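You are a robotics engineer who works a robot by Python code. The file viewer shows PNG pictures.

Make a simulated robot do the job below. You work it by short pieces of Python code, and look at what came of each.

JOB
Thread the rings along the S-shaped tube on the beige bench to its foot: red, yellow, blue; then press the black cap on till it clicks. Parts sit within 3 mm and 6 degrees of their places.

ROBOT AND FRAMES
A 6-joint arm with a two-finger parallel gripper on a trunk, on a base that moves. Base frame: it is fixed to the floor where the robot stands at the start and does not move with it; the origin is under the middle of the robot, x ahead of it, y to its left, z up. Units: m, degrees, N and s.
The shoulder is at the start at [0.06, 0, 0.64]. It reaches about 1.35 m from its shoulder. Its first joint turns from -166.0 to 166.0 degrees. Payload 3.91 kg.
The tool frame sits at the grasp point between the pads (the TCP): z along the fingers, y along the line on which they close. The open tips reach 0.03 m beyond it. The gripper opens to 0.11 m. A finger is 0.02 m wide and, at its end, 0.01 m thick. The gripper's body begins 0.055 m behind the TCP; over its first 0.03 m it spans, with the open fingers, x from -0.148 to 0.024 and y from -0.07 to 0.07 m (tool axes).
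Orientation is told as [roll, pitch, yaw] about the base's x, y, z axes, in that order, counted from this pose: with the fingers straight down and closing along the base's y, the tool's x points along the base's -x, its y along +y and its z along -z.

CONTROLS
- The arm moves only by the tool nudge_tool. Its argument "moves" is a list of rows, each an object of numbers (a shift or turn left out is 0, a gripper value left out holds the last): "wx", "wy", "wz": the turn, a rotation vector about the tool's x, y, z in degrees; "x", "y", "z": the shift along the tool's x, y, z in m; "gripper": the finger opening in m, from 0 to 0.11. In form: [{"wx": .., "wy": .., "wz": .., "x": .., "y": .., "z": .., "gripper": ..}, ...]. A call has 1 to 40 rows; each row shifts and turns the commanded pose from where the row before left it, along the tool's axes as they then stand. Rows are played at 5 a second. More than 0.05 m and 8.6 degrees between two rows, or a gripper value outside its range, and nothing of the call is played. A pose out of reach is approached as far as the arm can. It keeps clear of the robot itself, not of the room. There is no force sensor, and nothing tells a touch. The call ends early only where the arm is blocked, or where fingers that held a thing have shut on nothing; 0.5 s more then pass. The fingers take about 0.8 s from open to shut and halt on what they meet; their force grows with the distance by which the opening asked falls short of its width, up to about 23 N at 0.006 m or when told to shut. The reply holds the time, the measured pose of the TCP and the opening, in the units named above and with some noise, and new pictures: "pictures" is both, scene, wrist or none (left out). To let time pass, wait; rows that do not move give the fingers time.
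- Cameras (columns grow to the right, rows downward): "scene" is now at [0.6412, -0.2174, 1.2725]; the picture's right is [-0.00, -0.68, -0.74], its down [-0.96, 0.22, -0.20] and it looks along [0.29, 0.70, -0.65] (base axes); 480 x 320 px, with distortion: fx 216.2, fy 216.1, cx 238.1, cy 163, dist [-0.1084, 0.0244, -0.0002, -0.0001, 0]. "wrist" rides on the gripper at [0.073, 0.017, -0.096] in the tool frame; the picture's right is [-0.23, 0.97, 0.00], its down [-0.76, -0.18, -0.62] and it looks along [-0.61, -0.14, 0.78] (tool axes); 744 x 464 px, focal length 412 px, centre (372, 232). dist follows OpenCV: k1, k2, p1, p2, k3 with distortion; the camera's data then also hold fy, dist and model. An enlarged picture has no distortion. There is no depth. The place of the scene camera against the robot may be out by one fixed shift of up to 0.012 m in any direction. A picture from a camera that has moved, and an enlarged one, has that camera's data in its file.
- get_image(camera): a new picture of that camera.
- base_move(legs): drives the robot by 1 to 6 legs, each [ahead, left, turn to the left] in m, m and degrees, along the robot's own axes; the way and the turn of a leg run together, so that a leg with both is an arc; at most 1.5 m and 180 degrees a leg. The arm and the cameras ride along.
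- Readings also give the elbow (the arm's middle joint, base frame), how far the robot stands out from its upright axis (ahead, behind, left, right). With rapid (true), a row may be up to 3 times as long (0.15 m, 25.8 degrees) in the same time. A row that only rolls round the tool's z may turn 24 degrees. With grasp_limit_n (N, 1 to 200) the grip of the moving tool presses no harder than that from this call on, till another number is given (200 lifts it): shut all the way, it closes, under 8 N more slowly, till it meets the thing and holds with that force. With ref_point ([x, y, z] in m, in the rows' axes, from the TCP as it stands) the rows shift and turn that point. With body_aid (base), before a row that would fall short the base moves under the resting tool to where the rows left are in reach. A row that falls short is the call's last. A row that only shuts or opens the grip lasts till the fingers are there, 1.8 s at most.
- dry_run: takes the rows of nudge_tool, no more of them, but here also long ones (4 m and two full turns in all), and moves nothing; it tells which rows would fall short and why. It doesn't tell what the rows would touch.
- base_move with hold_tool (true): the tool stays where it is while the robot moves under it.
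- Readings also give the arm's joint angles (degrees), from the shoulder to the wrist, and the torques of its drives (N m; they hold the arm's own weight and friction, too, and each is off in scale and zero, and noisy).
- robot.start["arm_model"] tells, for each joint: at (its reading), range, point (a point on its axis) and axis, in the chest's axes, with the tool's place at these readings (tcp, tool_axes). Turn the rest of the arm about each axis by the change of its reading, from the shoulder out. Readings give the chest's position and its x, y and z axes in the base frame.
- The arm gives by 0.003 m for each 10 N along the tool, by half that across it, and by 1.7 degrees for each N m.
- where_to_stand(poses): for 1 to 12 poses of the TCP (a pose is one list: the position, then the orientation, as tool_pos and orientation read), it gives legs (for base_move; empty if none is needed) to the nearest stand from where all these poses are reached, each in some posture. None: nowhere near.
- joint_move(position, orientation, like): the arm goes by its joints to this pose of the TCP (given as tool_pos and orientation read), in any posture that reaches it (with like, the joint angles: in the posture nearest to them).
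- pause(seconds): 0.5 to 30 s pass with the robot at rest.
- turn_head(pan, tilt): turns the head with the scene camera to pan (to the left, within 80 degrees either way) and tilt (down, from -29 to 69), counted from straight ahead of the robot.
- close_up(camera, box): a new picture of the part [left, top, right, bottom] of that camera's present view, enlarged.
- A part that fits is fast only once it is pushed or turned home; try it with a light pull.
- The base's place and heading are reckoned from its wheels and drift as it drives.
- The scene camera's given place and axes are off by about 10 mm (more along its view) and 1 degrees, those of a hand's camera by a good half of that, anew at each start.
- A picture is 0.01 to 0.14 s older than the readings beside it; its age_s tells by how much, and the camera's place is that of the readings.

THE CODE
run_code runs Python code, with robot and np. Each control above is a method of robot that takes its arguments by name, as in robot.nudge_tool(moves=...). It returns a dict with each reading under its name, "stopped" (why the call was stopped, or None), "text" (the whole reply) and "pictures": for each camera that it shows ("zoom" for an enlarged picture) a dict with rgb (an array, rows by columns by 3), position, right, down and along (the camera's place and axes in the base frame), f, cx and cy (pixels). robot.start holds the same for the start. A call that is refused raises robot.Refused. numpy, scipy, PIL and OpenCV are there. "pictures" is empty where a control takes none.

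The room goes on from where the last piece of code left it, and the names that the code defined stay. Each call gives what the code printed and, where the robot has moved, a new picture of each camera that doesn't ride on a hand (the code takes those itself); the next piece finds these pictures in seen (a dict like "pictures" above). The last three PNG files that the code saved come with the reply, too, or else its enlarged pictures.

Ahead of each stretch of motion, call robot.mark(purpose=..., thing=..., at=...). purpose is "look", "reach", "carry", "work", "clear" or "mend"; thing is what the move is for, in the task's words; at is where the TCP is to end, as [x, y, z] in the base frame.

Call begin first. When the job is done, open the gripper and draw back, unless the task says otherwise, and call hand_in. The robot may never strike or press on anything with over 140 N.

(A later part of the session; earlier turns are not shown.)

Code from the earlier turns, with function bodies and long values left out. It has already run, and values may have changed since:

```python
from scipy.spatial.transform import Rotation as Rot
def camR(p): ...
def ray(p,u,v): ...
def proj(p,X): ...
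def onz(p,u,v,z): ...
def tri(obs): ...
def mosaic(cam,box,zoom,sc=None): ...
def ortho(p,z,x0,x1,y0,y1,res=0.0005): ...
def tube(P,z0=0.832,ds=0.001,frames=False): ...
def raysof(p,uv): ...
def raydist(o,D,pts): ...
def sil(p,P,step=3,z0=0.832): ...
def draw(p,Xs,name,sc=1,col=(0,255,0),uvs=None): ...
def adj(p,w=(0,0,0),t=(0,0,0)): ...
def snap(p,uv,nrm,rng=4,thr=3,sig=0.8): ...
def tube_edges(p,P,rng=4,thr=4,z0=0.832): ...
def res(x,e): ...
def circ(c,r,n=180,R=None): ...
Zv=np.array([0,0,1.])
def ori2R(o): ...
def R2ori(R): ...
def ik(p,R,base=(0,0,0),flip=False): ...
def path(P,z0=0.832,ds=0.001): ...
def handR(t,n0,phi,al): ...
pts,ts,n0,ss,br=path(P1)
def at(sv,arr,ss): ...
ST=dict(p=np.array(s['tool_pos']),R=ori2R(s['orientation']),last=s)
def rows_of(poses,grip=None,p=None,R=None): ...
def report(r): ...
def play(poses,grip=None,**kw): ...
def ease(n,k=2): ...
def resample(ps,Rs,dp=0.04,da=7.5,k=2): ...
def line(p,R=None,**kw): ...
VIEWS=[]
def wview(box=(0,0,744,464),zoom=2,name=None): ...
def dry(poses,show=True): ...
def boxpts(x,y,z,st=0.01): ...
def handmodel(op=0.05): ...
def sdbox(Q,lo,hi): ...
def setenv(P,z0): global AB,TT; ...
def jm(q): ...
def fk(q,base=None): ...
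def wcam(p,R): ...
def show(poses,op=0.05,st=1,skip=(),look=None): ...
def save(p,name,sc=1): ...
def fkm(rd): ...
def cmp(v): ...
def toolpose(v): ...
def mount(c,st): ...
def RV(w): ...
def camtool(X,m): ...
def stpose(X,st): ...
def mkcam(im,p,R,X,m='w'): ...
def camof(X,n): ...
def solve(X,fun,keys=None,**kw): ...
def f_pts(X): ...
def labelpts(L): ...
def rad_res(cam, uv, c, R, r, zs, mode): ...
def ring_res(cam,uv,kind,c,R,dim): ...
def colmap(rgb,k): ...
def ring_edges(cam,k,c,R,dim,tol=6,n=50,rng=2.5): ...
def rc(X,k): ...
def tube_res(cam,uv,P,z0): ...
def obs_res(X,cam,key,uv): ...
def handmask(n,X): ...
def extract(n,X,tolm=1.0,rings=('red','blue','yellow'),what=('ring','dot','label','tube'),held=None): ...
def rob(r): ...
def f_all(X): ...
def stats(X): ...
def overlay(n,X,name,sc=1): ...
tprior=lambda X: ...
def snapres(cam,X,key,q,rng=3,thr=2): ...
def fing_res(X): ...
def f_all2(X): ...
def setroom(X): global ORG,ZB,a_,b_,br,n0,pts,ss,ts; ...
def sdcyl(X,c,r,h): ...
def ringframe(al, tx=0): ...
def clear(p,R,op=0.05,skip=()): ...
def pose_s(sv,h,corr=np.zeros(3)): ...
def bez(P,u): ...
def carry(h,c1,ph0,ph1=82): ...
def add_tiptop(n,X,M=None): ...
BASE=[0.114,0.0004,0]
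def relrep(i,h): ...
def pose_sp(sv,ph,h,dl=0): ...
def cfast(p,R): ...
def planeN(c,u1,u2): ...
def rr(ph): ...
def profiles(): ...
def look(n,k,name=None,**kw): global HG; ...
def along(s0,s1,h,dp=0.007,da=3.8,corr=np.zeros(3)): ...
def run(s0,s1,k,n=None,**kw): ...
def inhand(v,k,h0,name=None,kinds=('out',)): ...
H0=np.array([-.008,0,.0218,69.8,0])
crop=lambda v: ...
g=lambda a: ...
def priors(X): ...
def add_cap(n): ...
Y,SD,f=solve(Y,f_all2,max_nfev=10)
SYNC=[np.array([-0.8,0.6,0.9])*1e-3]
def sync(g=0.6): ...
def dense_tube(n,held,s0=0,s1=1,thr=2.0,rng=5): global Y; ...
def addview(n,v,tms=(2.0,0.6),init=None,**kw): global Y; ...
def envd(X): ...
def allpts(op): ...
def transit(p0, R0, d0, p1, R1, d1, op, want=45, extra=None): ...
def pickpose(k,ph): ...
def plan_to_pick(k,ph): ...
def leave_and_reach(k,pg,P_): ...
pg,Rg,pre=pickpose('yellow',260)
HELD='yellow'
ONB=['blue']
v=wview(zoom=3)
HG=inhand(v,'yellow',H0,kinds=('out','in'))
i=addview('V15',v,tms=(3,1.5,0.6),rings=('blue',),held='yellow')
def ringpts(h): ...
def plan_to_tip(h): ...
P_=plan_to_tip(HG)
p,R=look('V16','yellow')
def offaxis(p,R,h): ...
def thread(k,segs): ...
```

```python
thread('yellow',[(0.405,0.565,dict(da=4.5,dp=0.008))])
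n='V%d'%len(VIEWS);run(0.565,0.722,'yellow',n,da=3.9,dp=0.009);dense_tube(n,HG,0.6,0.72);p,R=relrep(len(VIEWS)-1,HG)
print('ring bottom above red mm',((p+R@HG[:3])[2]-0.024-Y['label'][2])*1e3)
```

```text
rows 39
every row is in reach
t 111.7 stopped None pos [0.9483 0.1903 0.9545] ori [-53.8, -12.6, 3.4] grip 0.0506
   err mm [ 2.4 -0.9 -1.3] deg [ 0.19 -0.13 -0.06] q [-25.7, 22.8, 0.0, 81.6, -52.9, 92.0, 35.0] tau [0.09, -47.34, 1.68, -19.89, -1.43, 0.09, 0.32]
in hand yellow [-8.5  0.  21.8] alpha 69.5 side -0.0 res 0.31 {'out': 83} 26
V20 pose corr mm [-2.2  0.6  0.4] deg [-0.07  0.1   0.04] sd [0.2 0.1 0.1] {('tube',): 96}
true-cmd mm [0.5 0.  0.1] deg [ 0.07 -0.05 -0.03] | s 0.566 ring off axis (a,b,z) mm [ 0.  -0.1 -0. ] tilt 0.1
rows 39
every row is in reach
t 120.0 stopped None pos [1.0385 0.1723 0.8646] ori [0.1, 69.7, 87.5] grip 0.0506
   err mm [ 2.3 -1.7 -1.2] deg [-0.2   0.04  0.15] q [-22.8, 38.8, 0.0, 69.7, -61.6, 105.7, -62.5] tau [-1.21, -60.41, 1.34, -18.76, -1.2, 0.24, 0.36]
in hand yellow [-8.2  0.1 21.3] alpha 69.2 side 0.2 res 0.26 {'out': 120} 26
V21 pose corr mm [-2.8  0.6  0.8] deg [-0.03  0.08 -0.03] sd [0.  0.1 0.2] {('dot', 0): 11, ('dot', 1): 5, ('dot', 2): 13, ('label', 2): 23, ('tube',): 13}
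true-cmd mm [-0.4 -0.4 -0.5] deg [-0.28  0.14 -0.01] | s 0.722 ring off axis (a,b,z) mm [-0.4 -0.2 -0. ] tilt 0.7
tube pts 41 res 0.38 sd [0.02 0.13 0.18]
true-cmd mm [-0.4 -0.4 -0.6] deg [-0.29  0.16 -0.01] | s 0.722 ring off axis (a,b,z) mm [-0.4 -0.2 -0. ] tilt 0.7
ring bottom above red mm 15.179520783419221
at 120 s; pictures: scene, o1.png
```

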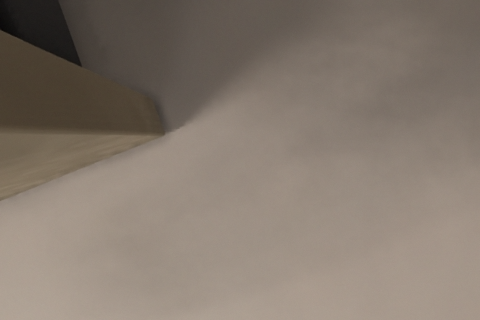

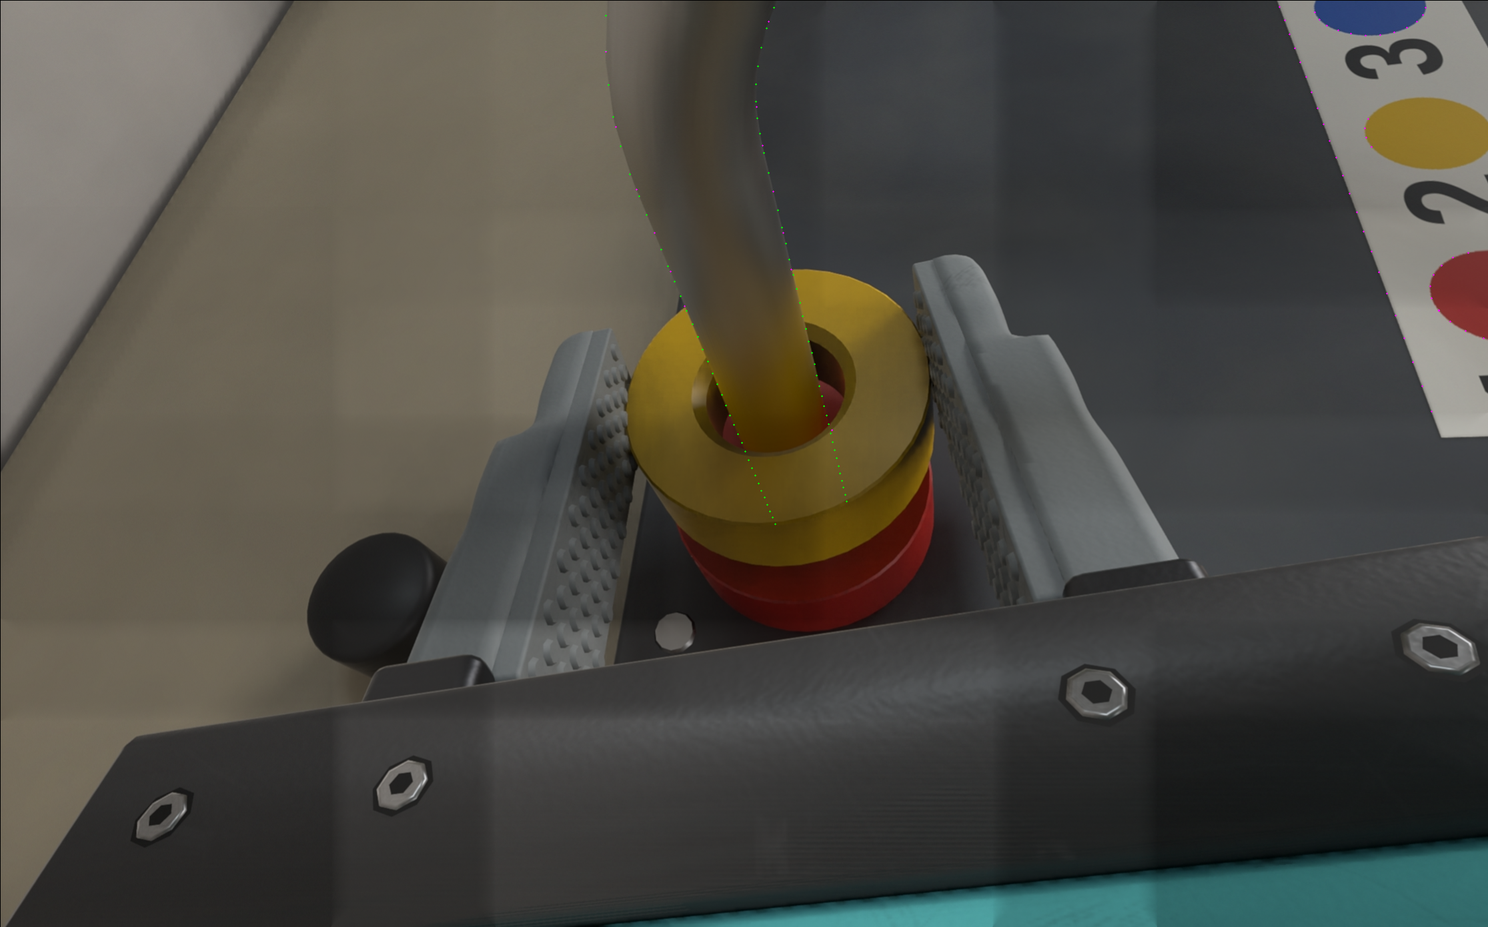

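```python
sync(0.6)
def seat(k,s0,level):
    n='V%d'%len(VIEWS);run(s0,br[9]-0.0084-0.016*level,k,n,dp=0.006);dense_tube(n,HG,0.6,0.745-0.016*level);p,R=relrep(len(VIEWS)-1,HG)
    print('ring bottom above its seat mm',((p+R@HG[:3])[2]-0.008-0.016*level-Y['label'][2])*1e3);overlay(n,Y,'o1.png')
seat('yellow',0.722,1)
STACK=2;sync(0.5)
pg,Rg,P_=plan_to_pick('blue',144);show(P_,0.07,2);print(len(P_),min(clear(p,R,0.07)[0] for p,R in P_[4:-4]),ik(pg,Rg,BASE).round(0),clear(pg,Rg,0.068)[:6])
dry(P_[::2]+[P_[-1],(pg,Rg)]);
```

```text
rows 4
every row is in reach
t 121.3 stopped None pos [1.036  0.1718 0.8503] ori [0.0, 69.3, 87.2] grip 0.0506
   err mm [-0.3 -1.8 -0.3] deg [-0.13  0.01  0.16] q [-22.7, 39.1, 0.0, 70.6, -60.9, 104.9, -61.4] tau [-1.05, -61.17, 1.32, -18.39, -1.18, 0.32, 0.41]
in hand yellow [-8.2  0.1 21.3] alpha 69.3 side 0.2 res 0.26 {'out': 110} 26
V22 pose corr mm [-1.8  0.8  0.2] deg [-0.03  0.05 -0.  ] sd [0.1 0.2 0.3] {('dot', 0): 6, ('dot', 1): 5, ('label', 2): 18, ('tube',): 14}
true-cmd mm [-0.5 -0.5  0.4] deg [-0.15  0.07  0.16] | s 0.736 ring off axis (a,b,z) mm [-0.4 -0.6  0. ] tilt 0.2
tube pts 40 res 0.17 sd [0.06 0.11 0.3 ]
true-cmd mm [-0.5 -0.5  0.5] deg [-0.12  0.07  0.14] | s 0.736 ring off axis (a,b,z) mm [-0.3 -0.6  0. ] tilt 0.2
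ring bottom above its seat mm 0.9948672055724028
0 [1.036 0.18  0.855] [-23.  40.  69. -61. 106. -62.] jm 9.0 [(8.9, 'finger', 'stack'), (22.4, 'head', 'bench')] 
2 [1.031 0.214 0.875] [-25.  40.  66. -59. 108. -60.] jm 7.0 [(20.6, 'finger', 'stack'), (28.3, 'finger', 'tube')] 
4 [0.997 0.242 0.885] [-26.  38.  66. -48. 109. -46.] jm 6.0 [(35.7, 'finger', 'tube'), (38.6, 'finger', 'stack')] 
6 [0.963 0.26  0.897] [-27.  34.  68. -38. 108. -31.] jm 7.0 [(55.6, 'finger', 'bench'), (58.1, 'finger', 'tube')] 
8 [0.929 0.271 0.909] [-26.  30.  71. -28. 105. -16.] jm 10.0 [(49.0, 'finger', 'tube'), (64.8, 'finger', 'bench')] 
10 [0.895 0.276 0.922] [-26.  25.  75. -19. 102.  -3.] jm 13.0 [(46.4, 'finger', 'tube'), (70.8, 'body', 'tube')] 
12 [0.862 0.275 0.933] [-24.  20.  80. -10.  96.   9.] jm 19.0 [(53.2, 'finger', 'tube'), (64.0, 'body', 'tube')] 
14 [0.832 0.269 0.941] [-23.  15.  86.  -1.  89.  20.] jm 26.0 [(56.8, 'head', 'tube'), (63.5, 'body', 'tube')] 
16 [0.803 0.26  0.945] [-20.  10.  92.   8.  82.  28.] jm 33.0 [(48.6, 'head', 'tube'), (76.0, 'body', 'tube')] 
18 [0.779 0.25  0.945] [-18.   5.  99.  17.  73.  34.] jm 42.0 [(48.1, 'head', 'tube'), (80.8, 'neck', 'tube')] 
20 [0.759 0.239 0.943] [-15.   0. 106.  27.  64.  39.] jm 41.0 [(66.0, 'head', 'tube'), (74.6, 'neck', 'tube')] 
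22 [0.744 0.226 0.938] [-12.  -4. 113.  38.  56.  41.] jm 34.0 [(80.1, 'head', 'tube'), (84.1, 'neck', 'tube')] 
24 [0.734 0.21  0.932] [ -9.  -7. 119.  50.  48.  42.] jm 28.0 [(78.7, 'finger', 'bench'), (81.8, 'head', 'bench')] 
26 [0.728 0.191 0.925] [ -7. -10. 125.  63.  41.  42.] jm 22.0 [(56.9, 'head', 'bench'), (72.3, 'finger', 'bench')] 
28 [0.724 0.17  0.915] [ -6. -12. 130.  76.  35.  42.] jm 17.0 [(54.0, 'head', 'bench'), (65.9, 'finger', 'bench')] 
30 [0.721 0.147 0.902] [ -4. -13. 134.  91.  31.  42.] jm 13.0 [(51.2, 'head', 'bench'), (59.0, 'finger', 'bench')] 
32 [0.718 0.124 0.886] [ -4. -14. 137. 106.  27.  42.] jm 10.0 [(41.4, 'head', 'bench'), (45.4, 'neck', 'bench')] 
34 [0.717 0.104 0.868] [ -3. -14. 140. 122.  25.  41.] jm 7.0 [(32.7, 'finger', 'blue'), (42.4, 'head', 'bench')] 
36 [0.718 0.096 0.855] [ -3. -13. 141. 131.  25.  39.] jm 6.0 [(20.8, 'finger', 'blue'), (34.6, 'finger', 'bench')] 
37 (35.7, 'finger', 'tube') [[ -4. -10. 143. 139.  28.  31.]] [(2.5, 'finger', 'bench'), (8.0, 'finger', 'blue'), (18.4, 'body', 'bench'), (22.0, 'body2', 'bench'), (30.7, 'neck', 'bench'), (32.5, 'head', 'bench')]
every row is in reach
at 121 s; pictures: scene, o1.png
```

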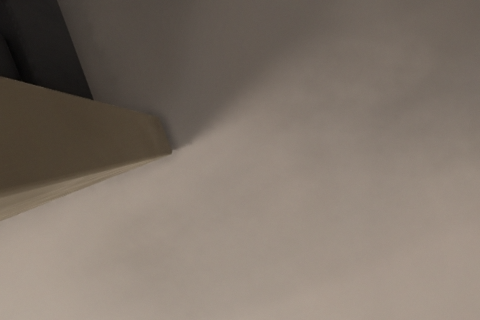

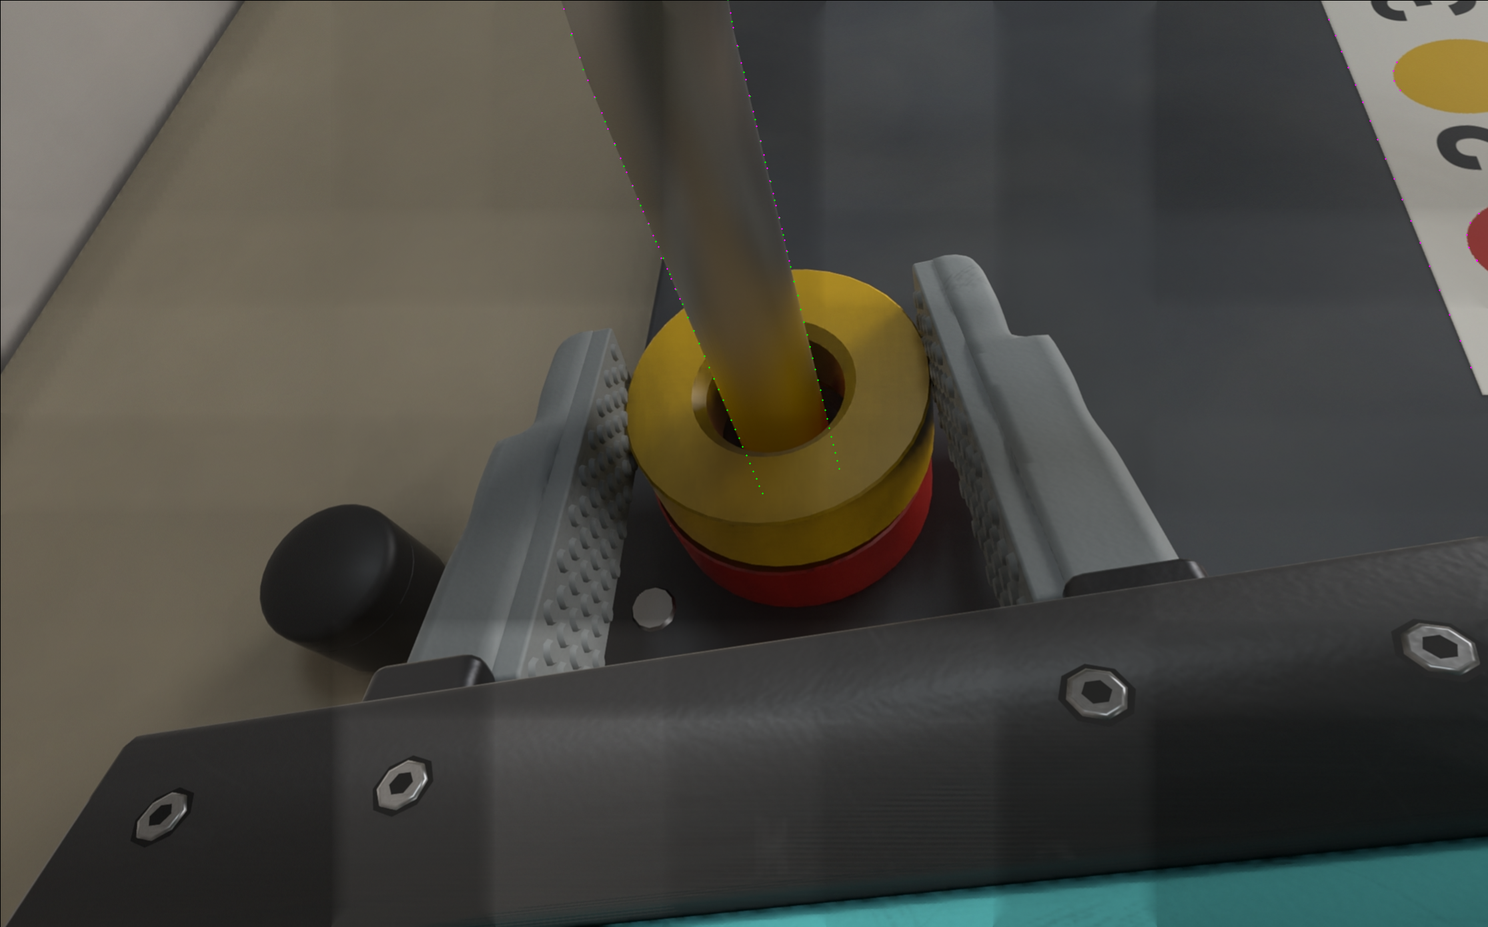

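```python
def leave_and_reach(k,pg,P_,dz=0,grip=None):
    robot.mark(purpose='clear',thing=HELD+' ring',at=(ST['p']-dz*Zv).tolist())
    q=(ST['p']-dz*Zv,ST['R'])
    play([q,q],[None,0.07]) if dz else play([q],0.07)
    robot.mark(purpose='reach',thing=k,at=pg.tolist())
    r=play(P_,grip);assert not r['stopped']
leave_and_reach('blue ring',pg,P_,0.0008)
v=wview(zoom=3);n='V%d'%(len(VIEWS)-1);i=addview(n,v,tms=(3,1.5,0.6),rings=tuple(ONB));overlay(n,Y,'o1.png');p,R=stpose(Y,i);print('true-cmd',(p-ST['p'])*1e3,Rot.from_matrix(R@ST['R'].T).as_rotvec(degrees=True))
```

```text
t 122.2 stopped None pos [1.0382 0.172  0.8486] ori [0.2, 69.3, 86.9] grip 0.0699
   err mm [ 2.2 -1.3 -1.5] deg [-0.1   0.06 -0.36] q [-22.6, 39.4, 0.0, 70.3, -60.8, 105.3, -61.3] tau [-1.53, -60.62, 1.95, -18.84, -1.15, 0.31, 0.39]
t 130.8 stopped None pos [0.7207 0.0968 0.8534] ori [-0.4, 69.8, -157.8] grip 0.0699
   err mm [ 2.7  0.6 -1.7] deg [ 0.05  0.24 -0.4 ] q [-3.4, -13.2, 0.0, 141.5, 131.9, 24.9, 38.6] tau [-1.43, -6.63, 1.55, -17.99, 0.23, 0.69, 0.3]
V23 pose corr mm [-2.  -1.   0.1] deg [ 0.01 -0.15  0.12] sd [0.  0.1 0.1] {('ring', 'blue', 'out'): 48, ('ring', 'blue', 'in'): 55, ('dot', 0): 18, ('dot', 1): 25, ('dot', 2): 25, ('label', 0): 24, ('label', 1): 5, ('label', 2): 9, ('label', 3): 8}
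true-cmd [ 0.6112  0.1266 -1.0464] [ 0.1059  0.0346 -0.1988]
at 131 s; pictures: scene, o1.png
```

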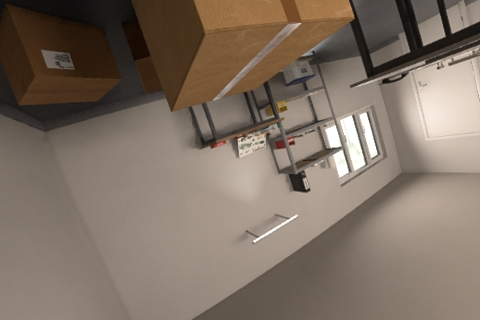

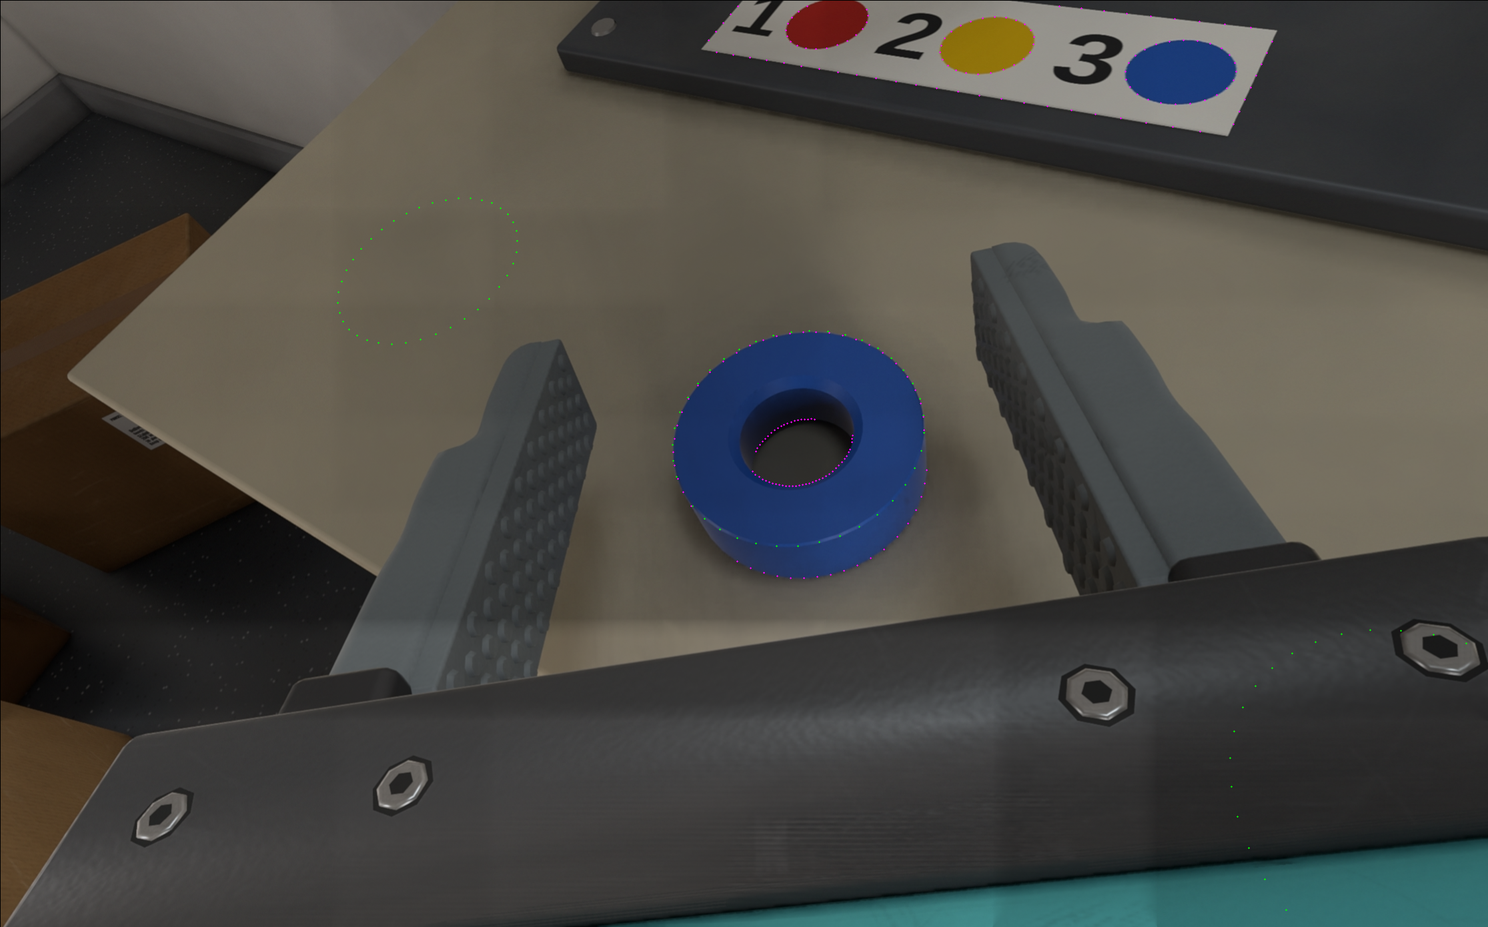

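```python
sync(0.6)
robot.mark(purpose='reach',thing='blue ring',at=pg.tolist())
P_=line(pg,Rg,dp=0.009)
r=play(P_+[P_[-1]]*2,[None]*(len(P_)+1)+[0.0])
HELD='blue';ONB=[]
v=wview(zoom=3);HG=inhand(v,'blue',H0,kinds=('out','in'));n='V%d'%(len(VIEWS)-1);i=addview(n,v,tms=(3,1.5,0.6),rings=(),held='blue');save(v,'o1.png',0.45);p,R=stpose(Y,i);print('true-cmd',(p-ST['p'])*1e3)
P_=plan_to_tip(HG);show(P_,0.051,2);print(len(P_),[round(1e3*min(d.min() for d in envd(ringpts(HG)@R.T+p).values())) for p,R in P_]);dry(P_);
```

```text
t 133.4 stopped None pos [0.7305 0.1025 0.8212] ori [-0.4, 69.8, -157.7] grip 0.0504
   err mm [ 2.1  1.9 -1.8] deg [ 0.05  0.24 -0.3 ] q [-4.1, -9.8, 0.0, 142.6, 139.4, 27.8, 30.6] tau [-0.53, -9.84, 1.6, -16.32, 0.16, 0.68, 0.29]
in hand blue [-7.9  0.1 20.8] alpha 70.2 side -0.0 res 0.19 {'out': 120, 'in': 146} 22
V24 pose corr mm [-1.3 -1.   1.1] deg [0.01 0.05 0.05] sd [1.7 2.  1.1] {('label', 0): 9}
true-cmd [0.4152 1.0662 0.3509]
0 [0.728 0.101 0.828] [ -4. -10. 142. 138.  27.  32.] jm 5.0 [(7.9, 'finger', 'bench'), (23.9, 'body', 'bench')] 
2 [0.728 0.101 0.856] [ -4. -12. 140. 131.  25.  39.] jm 7.0 [(34.9, 'head', 'bench'), (35.0, 'finger', 'bench')] 
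4 [0.726 0.091 0.898] [ -1. -15. 137. 111.  26.  54.] jm 10.0 [(50.9, 'head', 'bench'), (54.9, 'neck', 'bench')] 
6 [0.732 0.073 0.936] [  4. -15. 133.  94.  33.  64.] jm 14.0 [(73.8, 'head', 'bench'), (77.8, 'neck', 'bench')] 
8 [0.744 0.051 0.972] [  9. -14. 128.  84.  42.  69.] jm 19.0 [(88.5, 'body', 'tube'), (91.9, 'finger', 'tube')] 
10 [0.759 0.03  1.007] [ 13. -11. 122.  79.  53.  71.] jm 25.0 [(64.8, 'finger', 'tube'), (69.0, 'body', 'tube')] 
12 [0.775 0.008 1.041] [ 17.  -7. 115.  76.  65.  70.] jm 32.0 [(43.1, 'finger', 'tube'), (61.1, 'body', 'tube')] 
14 [ 0.793 -0.016  1.072] [ 20.  -3. 108.  75.  77.  69.] jm 38.0 [(48.9, 'finger', 'tube'), (75.9, 'body', 'tube')] 
16 [ 0.816 -0.045  1.094] [22.  4. 99. 74. 92. 68.] jm 23.0 [(62.3, 'finger', 'tube'), (93.6, 'body', 'tube')] 
18 [ 0.842 -0.062  1.074] [ 21.  12.  91.  68. 104.  69.] jm 11.0 [(41.6, 'finger', 'tube'), (87.2, 'body', 'tube')] 
20 [ 0.846 -0.062  1.048] [ 21.  13.  91.  65. 104.  69.] jm 11.0 [(22.8, 'finger', 'tube'), (74.8, 'body', 'tube')] 
21 [ 0.846 -0.062  1.042] [ 21.  13.  92.  65. 104.  68.] jm 11.0 [(20.2, 'finger', 'tube'), (72.9, 'body', 'tube')] 
22 [5, 16, 32, 53, 73, 91, 100, 96, 93, 91, 79, 67, 55, 48, 46, 50, 55, 52, 38, 27, 21, 19]
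every row is in reach
at 133 s; pictures: scene, o1.png
```

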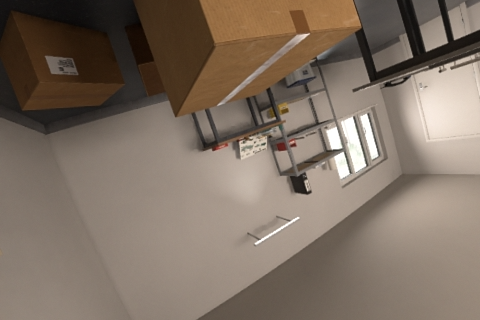

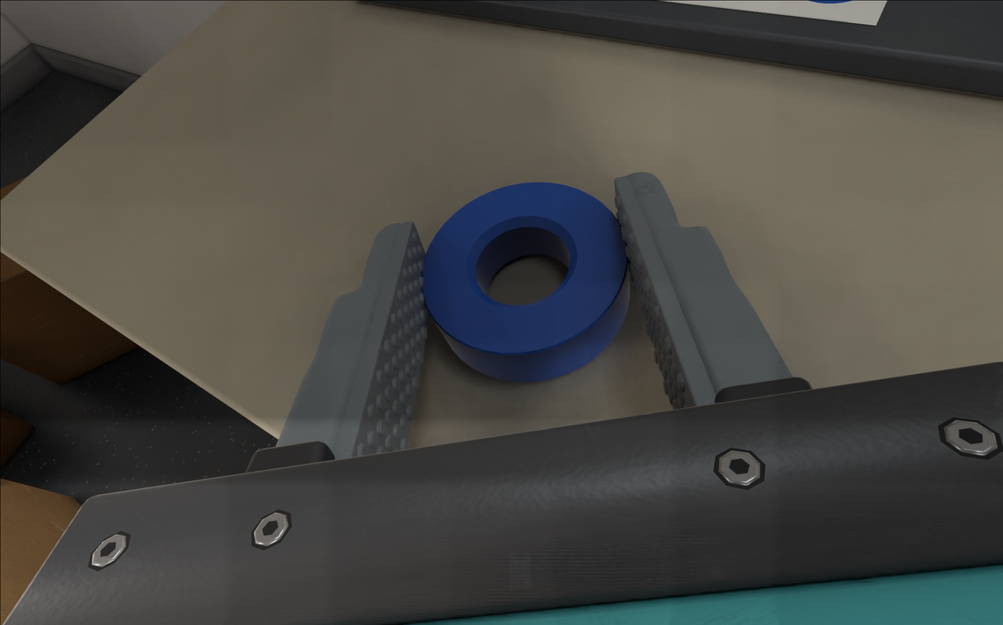

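```python
robot.mark(purpose='carry',thing='blue ring',at=P_[-1][0].tolist())
r=play(P_);p,R=look('V%d'%len(VIEWS),'blue')
```

```text
t 138.7 stopped None pos [ 0.847  -0.0638  1.0419] ori [-0.5, 70.4, -90.3] grip 0.0504
   err mm [ 0.9 -2.3 -0.3] deg [0.2  0.17 0.02] q [20.8, 12.8, 0.0, 92.0, 65.0, 104.0, 68.4] tau [-1.07, -35.9, 1.46, -18.98, 0.99, 0.29, 0.36]
in hand blue [-8.   0.1 21.1] alpha 69.7 side -0.0 res 0.21 {'out': 119} 26
V25 pose corr mm [-1.1  0.1 -0.7] deg [ 0.03 -0.    0.08] sd [0.1 0.1 0.2] {('dot', 2): 4, ('label', 2): 6, ('tube',): 119}
true-cmd mm [-0.1 -0.8 -0.9] deg [0.26 0.2  0.1 ] | s -0.014 ring off axis (a,b,z) mm [-0.1 -0.4  0. ] tilt 0.8
at 139 s; pictures: scene, o1.png
```

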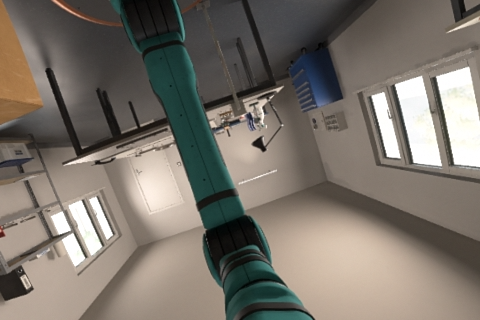

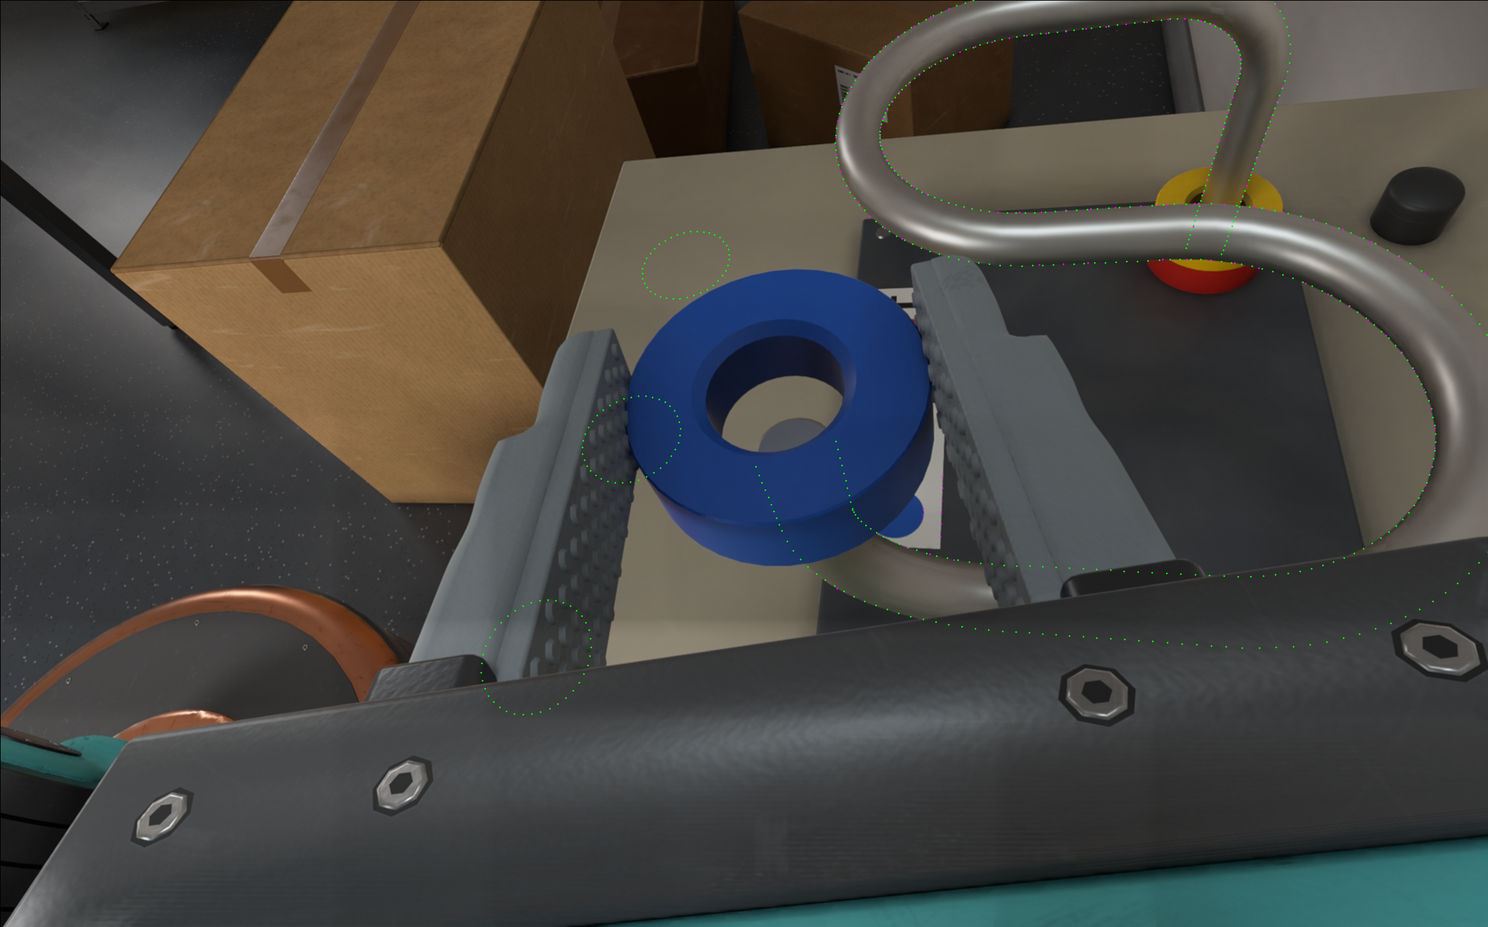

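```python
sync(0.5)
thread('blue',[(-0.015,0.115,dict(da=3.8)),(0.115,0.27,dict(da=4.3)),(0.27,0.405,dict(da=4.0))])
```

```text
rows 35
every row is in reach
t 146.1 stopped None pos [ 0.892  -0.0709  0.954 ] ori [62.5, -7.1, -26.8] grip 0.0504
   err mm [-0.7  1.   0.1] deg [ 0.24  0.03 -0.25] q [20.0, 9.2, 0.0, 103.4, 67.6, 70.9, -24.5] tau [-1.31, -33.2, 1.51, -19.38, 0.97, 0.07, 0.19]
in hand blue [-8.   0.1 21.1] alpha 69.8 side -0.1 res 0.2 {'out': 126} 26
V26 pose corr mm [-1.5  0.1 -0.1] deg [-0.07  0.06  0.01] sd [0.2 0.1 0.1] {('tube',): 35}
true-cmd mm [-1.3  1.2 -0.4] deg [ 0.17  0.1  -0.24] | s 0.114 ring off axis (a,b,z) mm [-0.   0.8 -0.4] tilt 4.8
rows 38
every row is in reach
t 154.7 stopped None pos [1.0092 0.0027 0.9635] ori [1.6, -15.3, 111.4] grip 0.0504
   err mm [ 1.5 -0.9  0. ] deg [ 0.18 -0.11 -0.15] q [2.9, 26.6, 0.0, 66.5, 13.2, 94.4, -114.5] tau [-0.49, -49.67, 1.39, -19.95, 0.12, -0.09, 0.15]
in hand blue [-8.   0.1 21.1] alpha 69.7 side -0.1 res 0.3 {'out': 110} 23
V27 pose corr mm [-1.9  1.   0.5] deg [-0.18 -0.05  0.11] sd [0.1 0.1 0.1] {('dot', 1): 11, ('dot', 2): 25, ('label', 0): 11, ('label', 2): 10, ('label', 3): 8, ('tube',): 24}
true-cmd mm [-0.   1.   0.5] deg [-0.02 -0.18 -0.03] | s 0.271 ring off axis (a,b,z) mm [0.3 0.2 0.5] tilt 5.3
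rows 32
every row is in reach
t 161.6 stopped None pos [0.9019 0.069  0.9628] ori [6.1, -15.1, 129.4] grip 0.0504
   err mm [ 2.2 -1.9 -0.5] deg [-0.13 -0.08  0.17] q [-3.1, 17.9, 0.0, 79.7, 8.6, 96.1, -127.3] tau [-1.23, -42.16, 1.29, -19.37, 0.06, 0.14, 0.3]
in hand blue [-8.1  0.1 21.3] alpha 69.7 side -0.1 res 0.25 {'out': 107} 19
V28 pose corr mm [-1.8  1.2  0.1] deg [-0.08 -0.01  0.1 ] sd [0.2 0.1 0.1] {('dot', 1): 25, ('dot', 2): 4, ('label', 0): 15, ('label', 2): 10, ('tube',): 17}
true-cmd mm [ 0.4 -0.9  0.1] deg [-0.12 -0.09  0.25] | s 0.404 ring off axis (a,b,z) mm [-0.2 -0.2 -0.1] tilt 5.1
at 162 s; pictures: scene, o1.png
```

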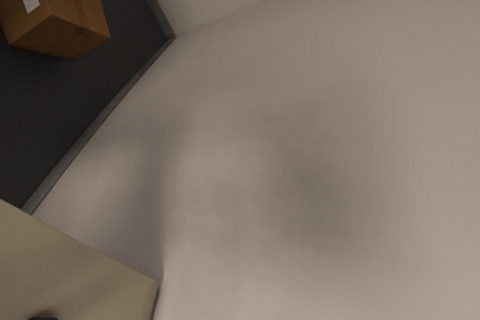

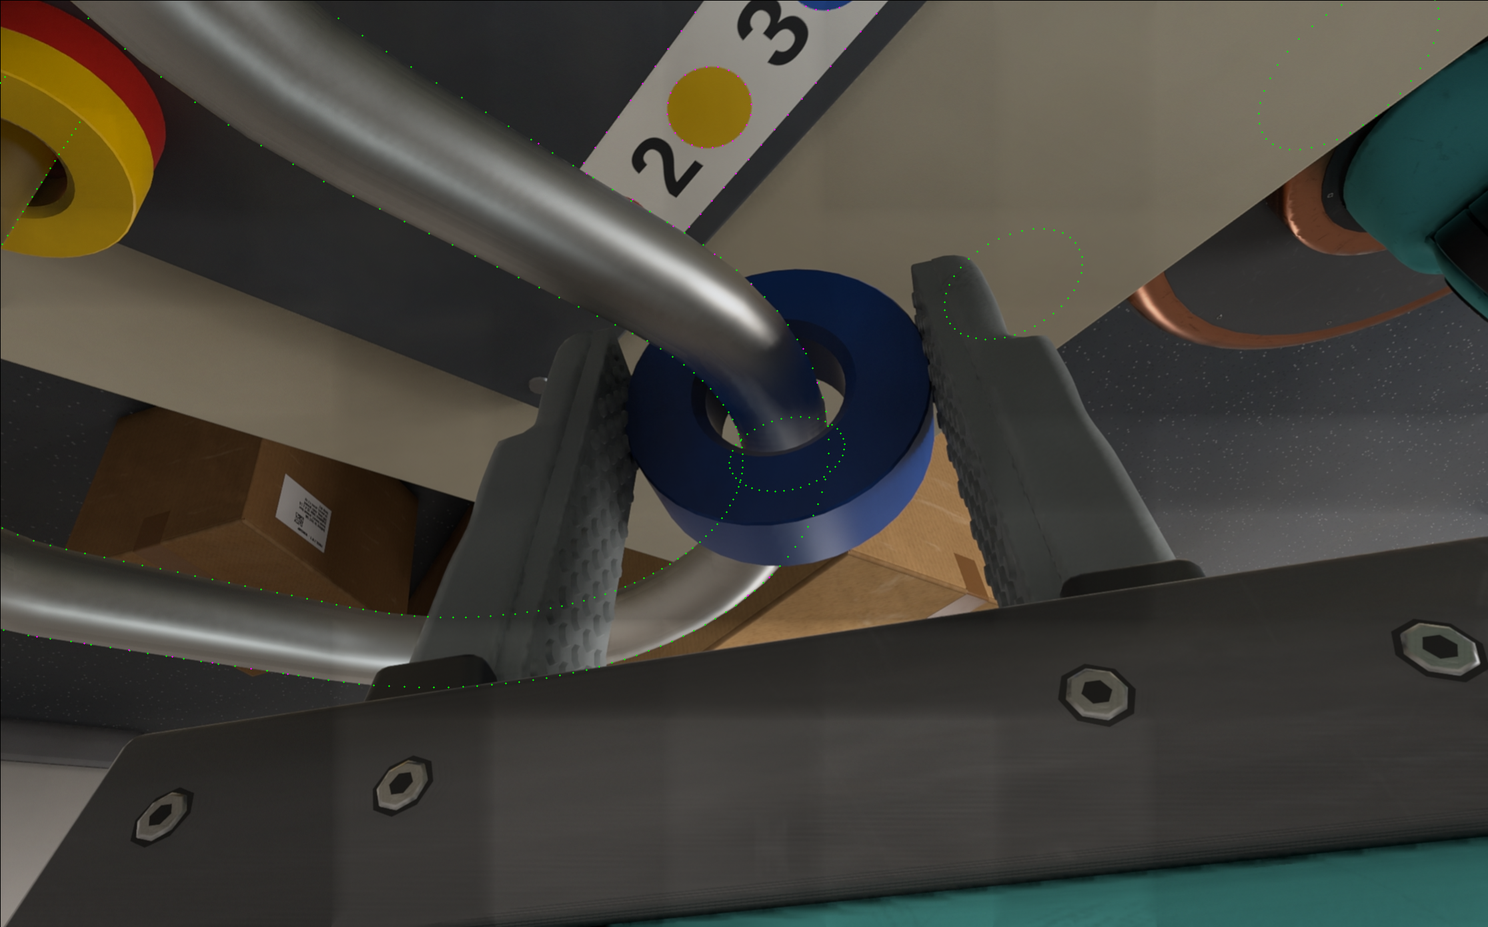

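```python
thread('blue',[(0.405,0.565,dict(da=4.5,dp=0.008))])
n='V%d'%len(VIEWS);run(0.565,0.708,'blue',n,da=3.9,dp=0.009);dense_tube(n,HG,0.6,0.705);p,R=relrep(len(VIEWS)-1,HG)
assert offaxis(p,R,HG)<0.002
sync(0.7)
def seat(k,s0,level):
    n='V%d'%len(VIEWS);run(s0,br[9]-0.0081-0.016*level,k,n,dp=0.005);dense_tube(n,HG,0.6,0.745-0.016*level);p,R=relrep(len(VIEWS)-1,HG)
    print('ring bottom above its seat mm',((p+R@HG[:3])[2]-0.008-0.016*level-Y['label'][2])*1e3);overlay(n,Y,'o1.png')
seat('blue',0.708,2)
```

```text
rows 39
every row is in reach
t 170.8 stopped None pos [0.9468 0.1893 0.9566] ori [-53.9, -12.3, 3.1] grip 0.0504
   err mm [ 0.3 -1.7  0.9] deg [ 0.04  0.01 -0.19] q [-25.6, 22.8, 0.0, 81.5, -52.7, 92.4, 34.8] tau [-0.72, -46.71, 1.52, -19.83, -1.29, 0.18, 0.26]
in hand blue [-7.9  0.1 21.2] alpha 69.7 side 0.1 res 0.22 {'out': 109} 26
V29 pose corr mm [-1.1  0.2 -0.6] deg [-0.07  0.09 -0.  ] sd [0.2 0.1 0.1] {('tube',): 91}
true-cmd mm [-0.8 -1.   0.6] deg [ 0.03  0.14 -0.15] | s 0.564 ring off axis (a,b,z) mm [ 0.  -1.2  0.5] tilt 0.2
rows 37
every row is in reach
t 178.7 stopped None pos [1.0375 0.1735 0.8796] ori [0.4, 69.8, 88.3] grip 0.0504
   err mm [ 1.5 -0.2  0.6] deg [-0.09  0.14  0.02] q [-22.8, 38.3, 0.0, 69.3, -62.2, 105.7, -63.8] tau [-1.44, -59.92, 1.51, -18.85, -1.21, 0.24, 0.36]
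in hand blue [-7.8  0.1 21.1] alpha 69.3 side 0.4 res 0.25 {'out': 119} 26
V30 pose corr mm [-2.1 -0.1  0.1] deg [-0.09  0.09  0.  ] sd [0.  0.1 0.2] {('dot', 0): 14, ('dot', 1): 25, ('dot', 2): 11, ('label', 0): 8, ('label', 2): 24, ('label', 3): 8, ('tube',): 12}
true-cmd mm [-0.2  0.2  0.2] deg [-0.2   0.17  0.03] | s 0.707 ring off axis (a,b,z) mm [-0.3  0.1  0. ] tilt 0.8
tube pts 36 res 0.52 sd [0.02 0.13 0.13]
true-cmd mm [-0.1  0.2 -0.2] deg [-0.21  0.27  0.04] | s 0.708 ring off axis (a,b,z) mm [-0.3  0.1 -0. ] tilt 0.9
rows 4
every row is in reach
t 179.8 stopped None pos [1.0367 0.1725 0.867 ] ori [0.1, 69.4, 87.6] grip 0.0504
   err mm [ 0.5 -1.1  1.2] deg [-0.05  0.04  0.22] q [-22.7, 38.6, 0.0, 69.8, -61.4, 105.4, -62.7] tau [-0.6, -60.34, 1.4, -18.41, -1.23, 0.32, 0.34]
in hand blue [-7.8  0.1 21.1] alpha 69.2 side 0.4 res 0.28 {'out': 113} 25
V31 pose corr mm [-2.8  0.8 -0.2] deg [-0.03  0.09  0.01] sd [0.  0.2 0.2] {('dot', 0): 12, ('dot', 1): 22, ('label', 2): 23, ('tube',): 12}
true-cmd mm [-1.  -0.5  0.9] deg [-0.12  0.17  0.14] | s 0.72 ring off axis (a,b,z) mm [-0.8 -0.7 -0. ] tilt 0.6
tube pts 41 res 0.36 sd [0.02 0.12 0.16]
true-cmd mm [-1.  -0.5  0.9] deg [-0.13  0.17  0.15] | s 0.72 ring off axis (a,b,z) mm [-0.8 -0.7 -0. ] tilt 0.6
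ring bottom above its seat mm 1.0950937266565042
at 180 s; pictures: scene, o1.png
```

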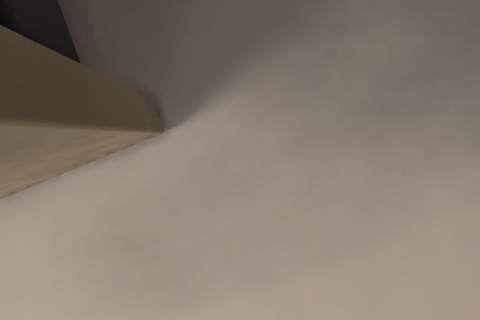

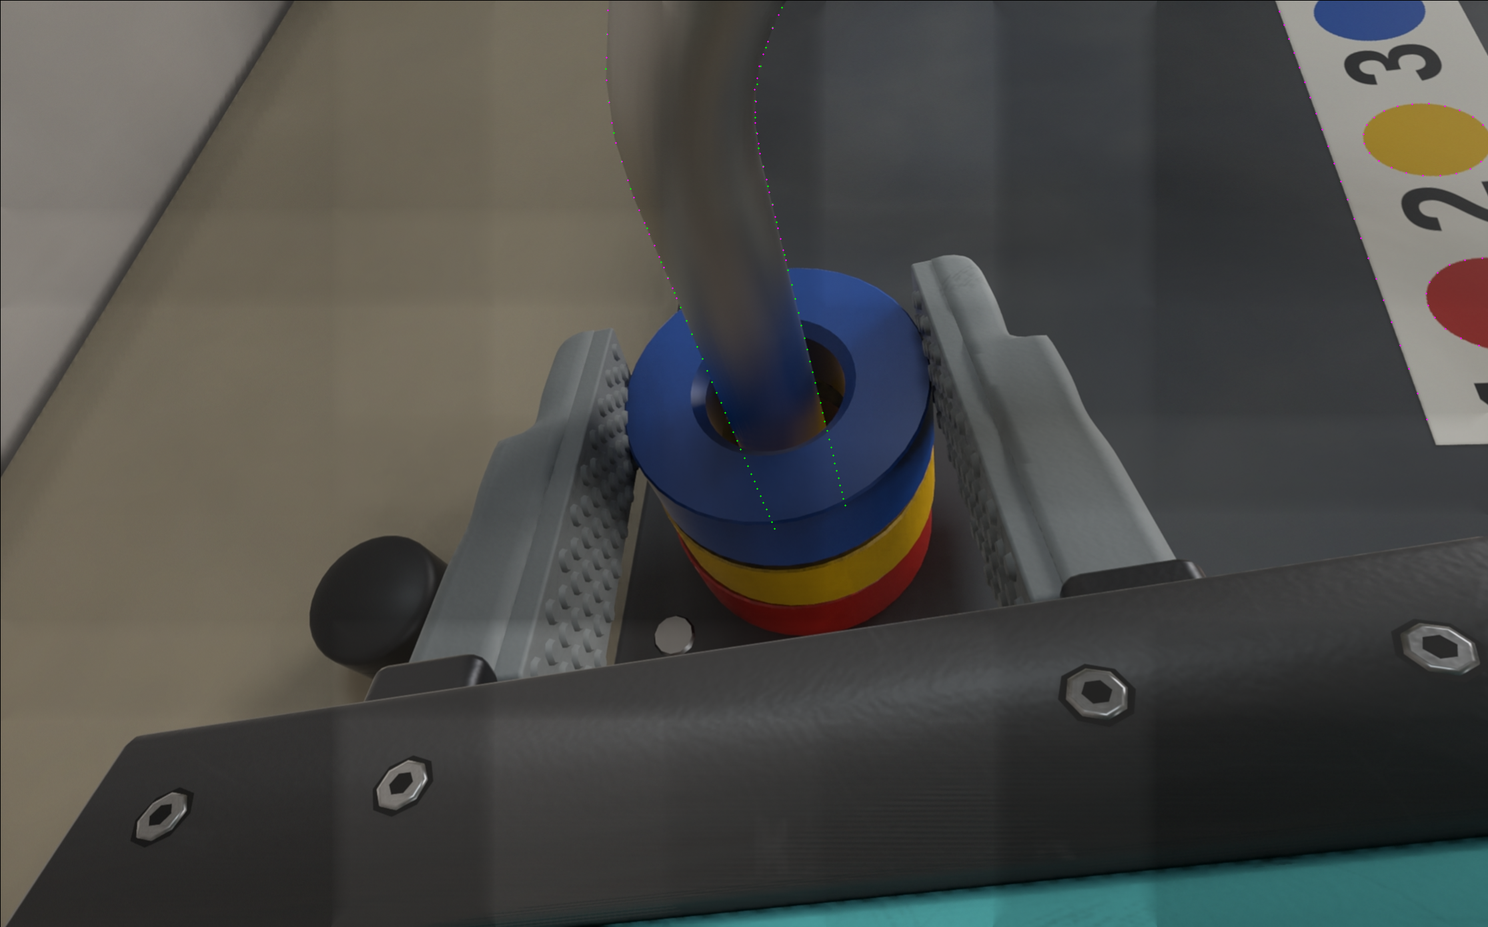

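```python
STACK=3
capc=np.r_[Y['cap'][:2],ZB];pg=capc+[0,0,0.034]
for yaw in range(-150,171,15):
    R_=ori2R([0,0,yaw]);print(yaw,ik(pg,R_,BASE)[0].round(0),sorted(sum([clear(pg+[0,0,dz],R_,0.05,skip=[('finger','bench'),('finger','cap')])[:1] for dz in(0,.03,.06,.1)],[]))[:2])
cam=camof(Y,'V13');c=Y['cap']
im=draw(cam,[circ([c[0],c[1],ZB+z],c[2],60) for z in(0,0.014,0.022)],None)[660:1000,280:680]
save(255*(im/255.)**0.5,'c.png',3)
```

```text
-150 [ -9.  41.  56.   0.  83. 159.] [(-19.9, 'head', 'tube'), (1.8, 'head', 'tube')]
-135 [ -9.  41.  56.   0.  83. 144.] [(-34.7, 'head', 'tube'), (-10.8, 'head', 'tube')]
-120 [ -9.  41.  56.   0.  83. 129.] [(-20.3, 'head', 'tube'), (-3.5, 'head', 'tube')]
-105 [ -9.  41.  56.   0.  83. 114.] [(9.8, 'head', 'tube'), (16.1, 'body', 'tube')]
-90 [-9. 41. 56.  0. 83. 99.] [(16.7, 'head', 'tube'), (19.8, 'body', 'tube')]
-75 [-9. 41. 56.  0. 83. 84.] [(15.5, 'body', 'tube'), (17.0, 'body', 'tube')]
-60 [-9. 41. 56.  0. 83. 69.] [(18.3, 'body', 'tube'), (19.9, 'body', 'tube')]
-45 [-9. 41. 56.  0. 83. 54.] [(26.8, 'finger', 'plate'), (35.5, 'body', 'tube')]
-30 [-9. 41. 56.  0. 83. 39.] [(25.0, 'cam', 'tube'), (36.1, 'cam', 'tube')]
-15 [-9. 41. 56.  0. 83. 24.] [(5.5, 'cam', 'tube'), (20.1, 'cam', 'tube')]
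0 [-9. 41. 56.  0. 83.  9.] [(-7.5, 'cam', 'tube'), (11.6, 'cam', 'tube')]
15 [-9. 41. 56.  0. 83. -6.] [(-10.6, 'cam', 'tube'), (8.8, 'cam', 'tube')]
30 [ -9.  41.  56.   0.  83. -21.] [(-8.2, 'cam', 'tube'), (1.9, 'head', 'wall')]
45 [ -9.  41.  56.   0.  83. -36.] [(1.4, 'head', 'wall'), (1.4, 'head', 'wall')]
60 [ -9.  41.  56.   0.  83. -51.] [(9.6, 'head', 'wall'), (9.6, 'head', 'wall')]
75 [ -9.  41.  56.   0.  83. -66.] [(14.4, 'body', 'tube'), (16.1, 'body', 'tube')]
90 [ -9.  41.  56.   0.  83. -81.] [(17.0, 'finger', 'plate'), (19.8, 'body', 'tube')]
105 [ -9.  41.  56.   0.  83. -96.] [(15.5, 'body', 'tube'), (17.0, 'body', 'tube')]
120 [  -9.   41.   56.    0.   83. -111.] [(18.3, 'body', 'tube'), (19.9, 'body', 'tube')]
135 [  -9.   41.   56.    0.   83. -126.] [(26.8, 'finger', 'plate'), (35.5, 'body', 'tube')]
150 [  -9.   41.   56.    0.   83. -141.] [(18.5, 'head', 'tube'), (36.1, 'head', 'tube')]
165 [  -9.   41.   56.    0.   83. -156.] [(1.5, 'head', 'tube'), (23.4, 'head', 'tube')]
at 180 s; pictures: c.png
```

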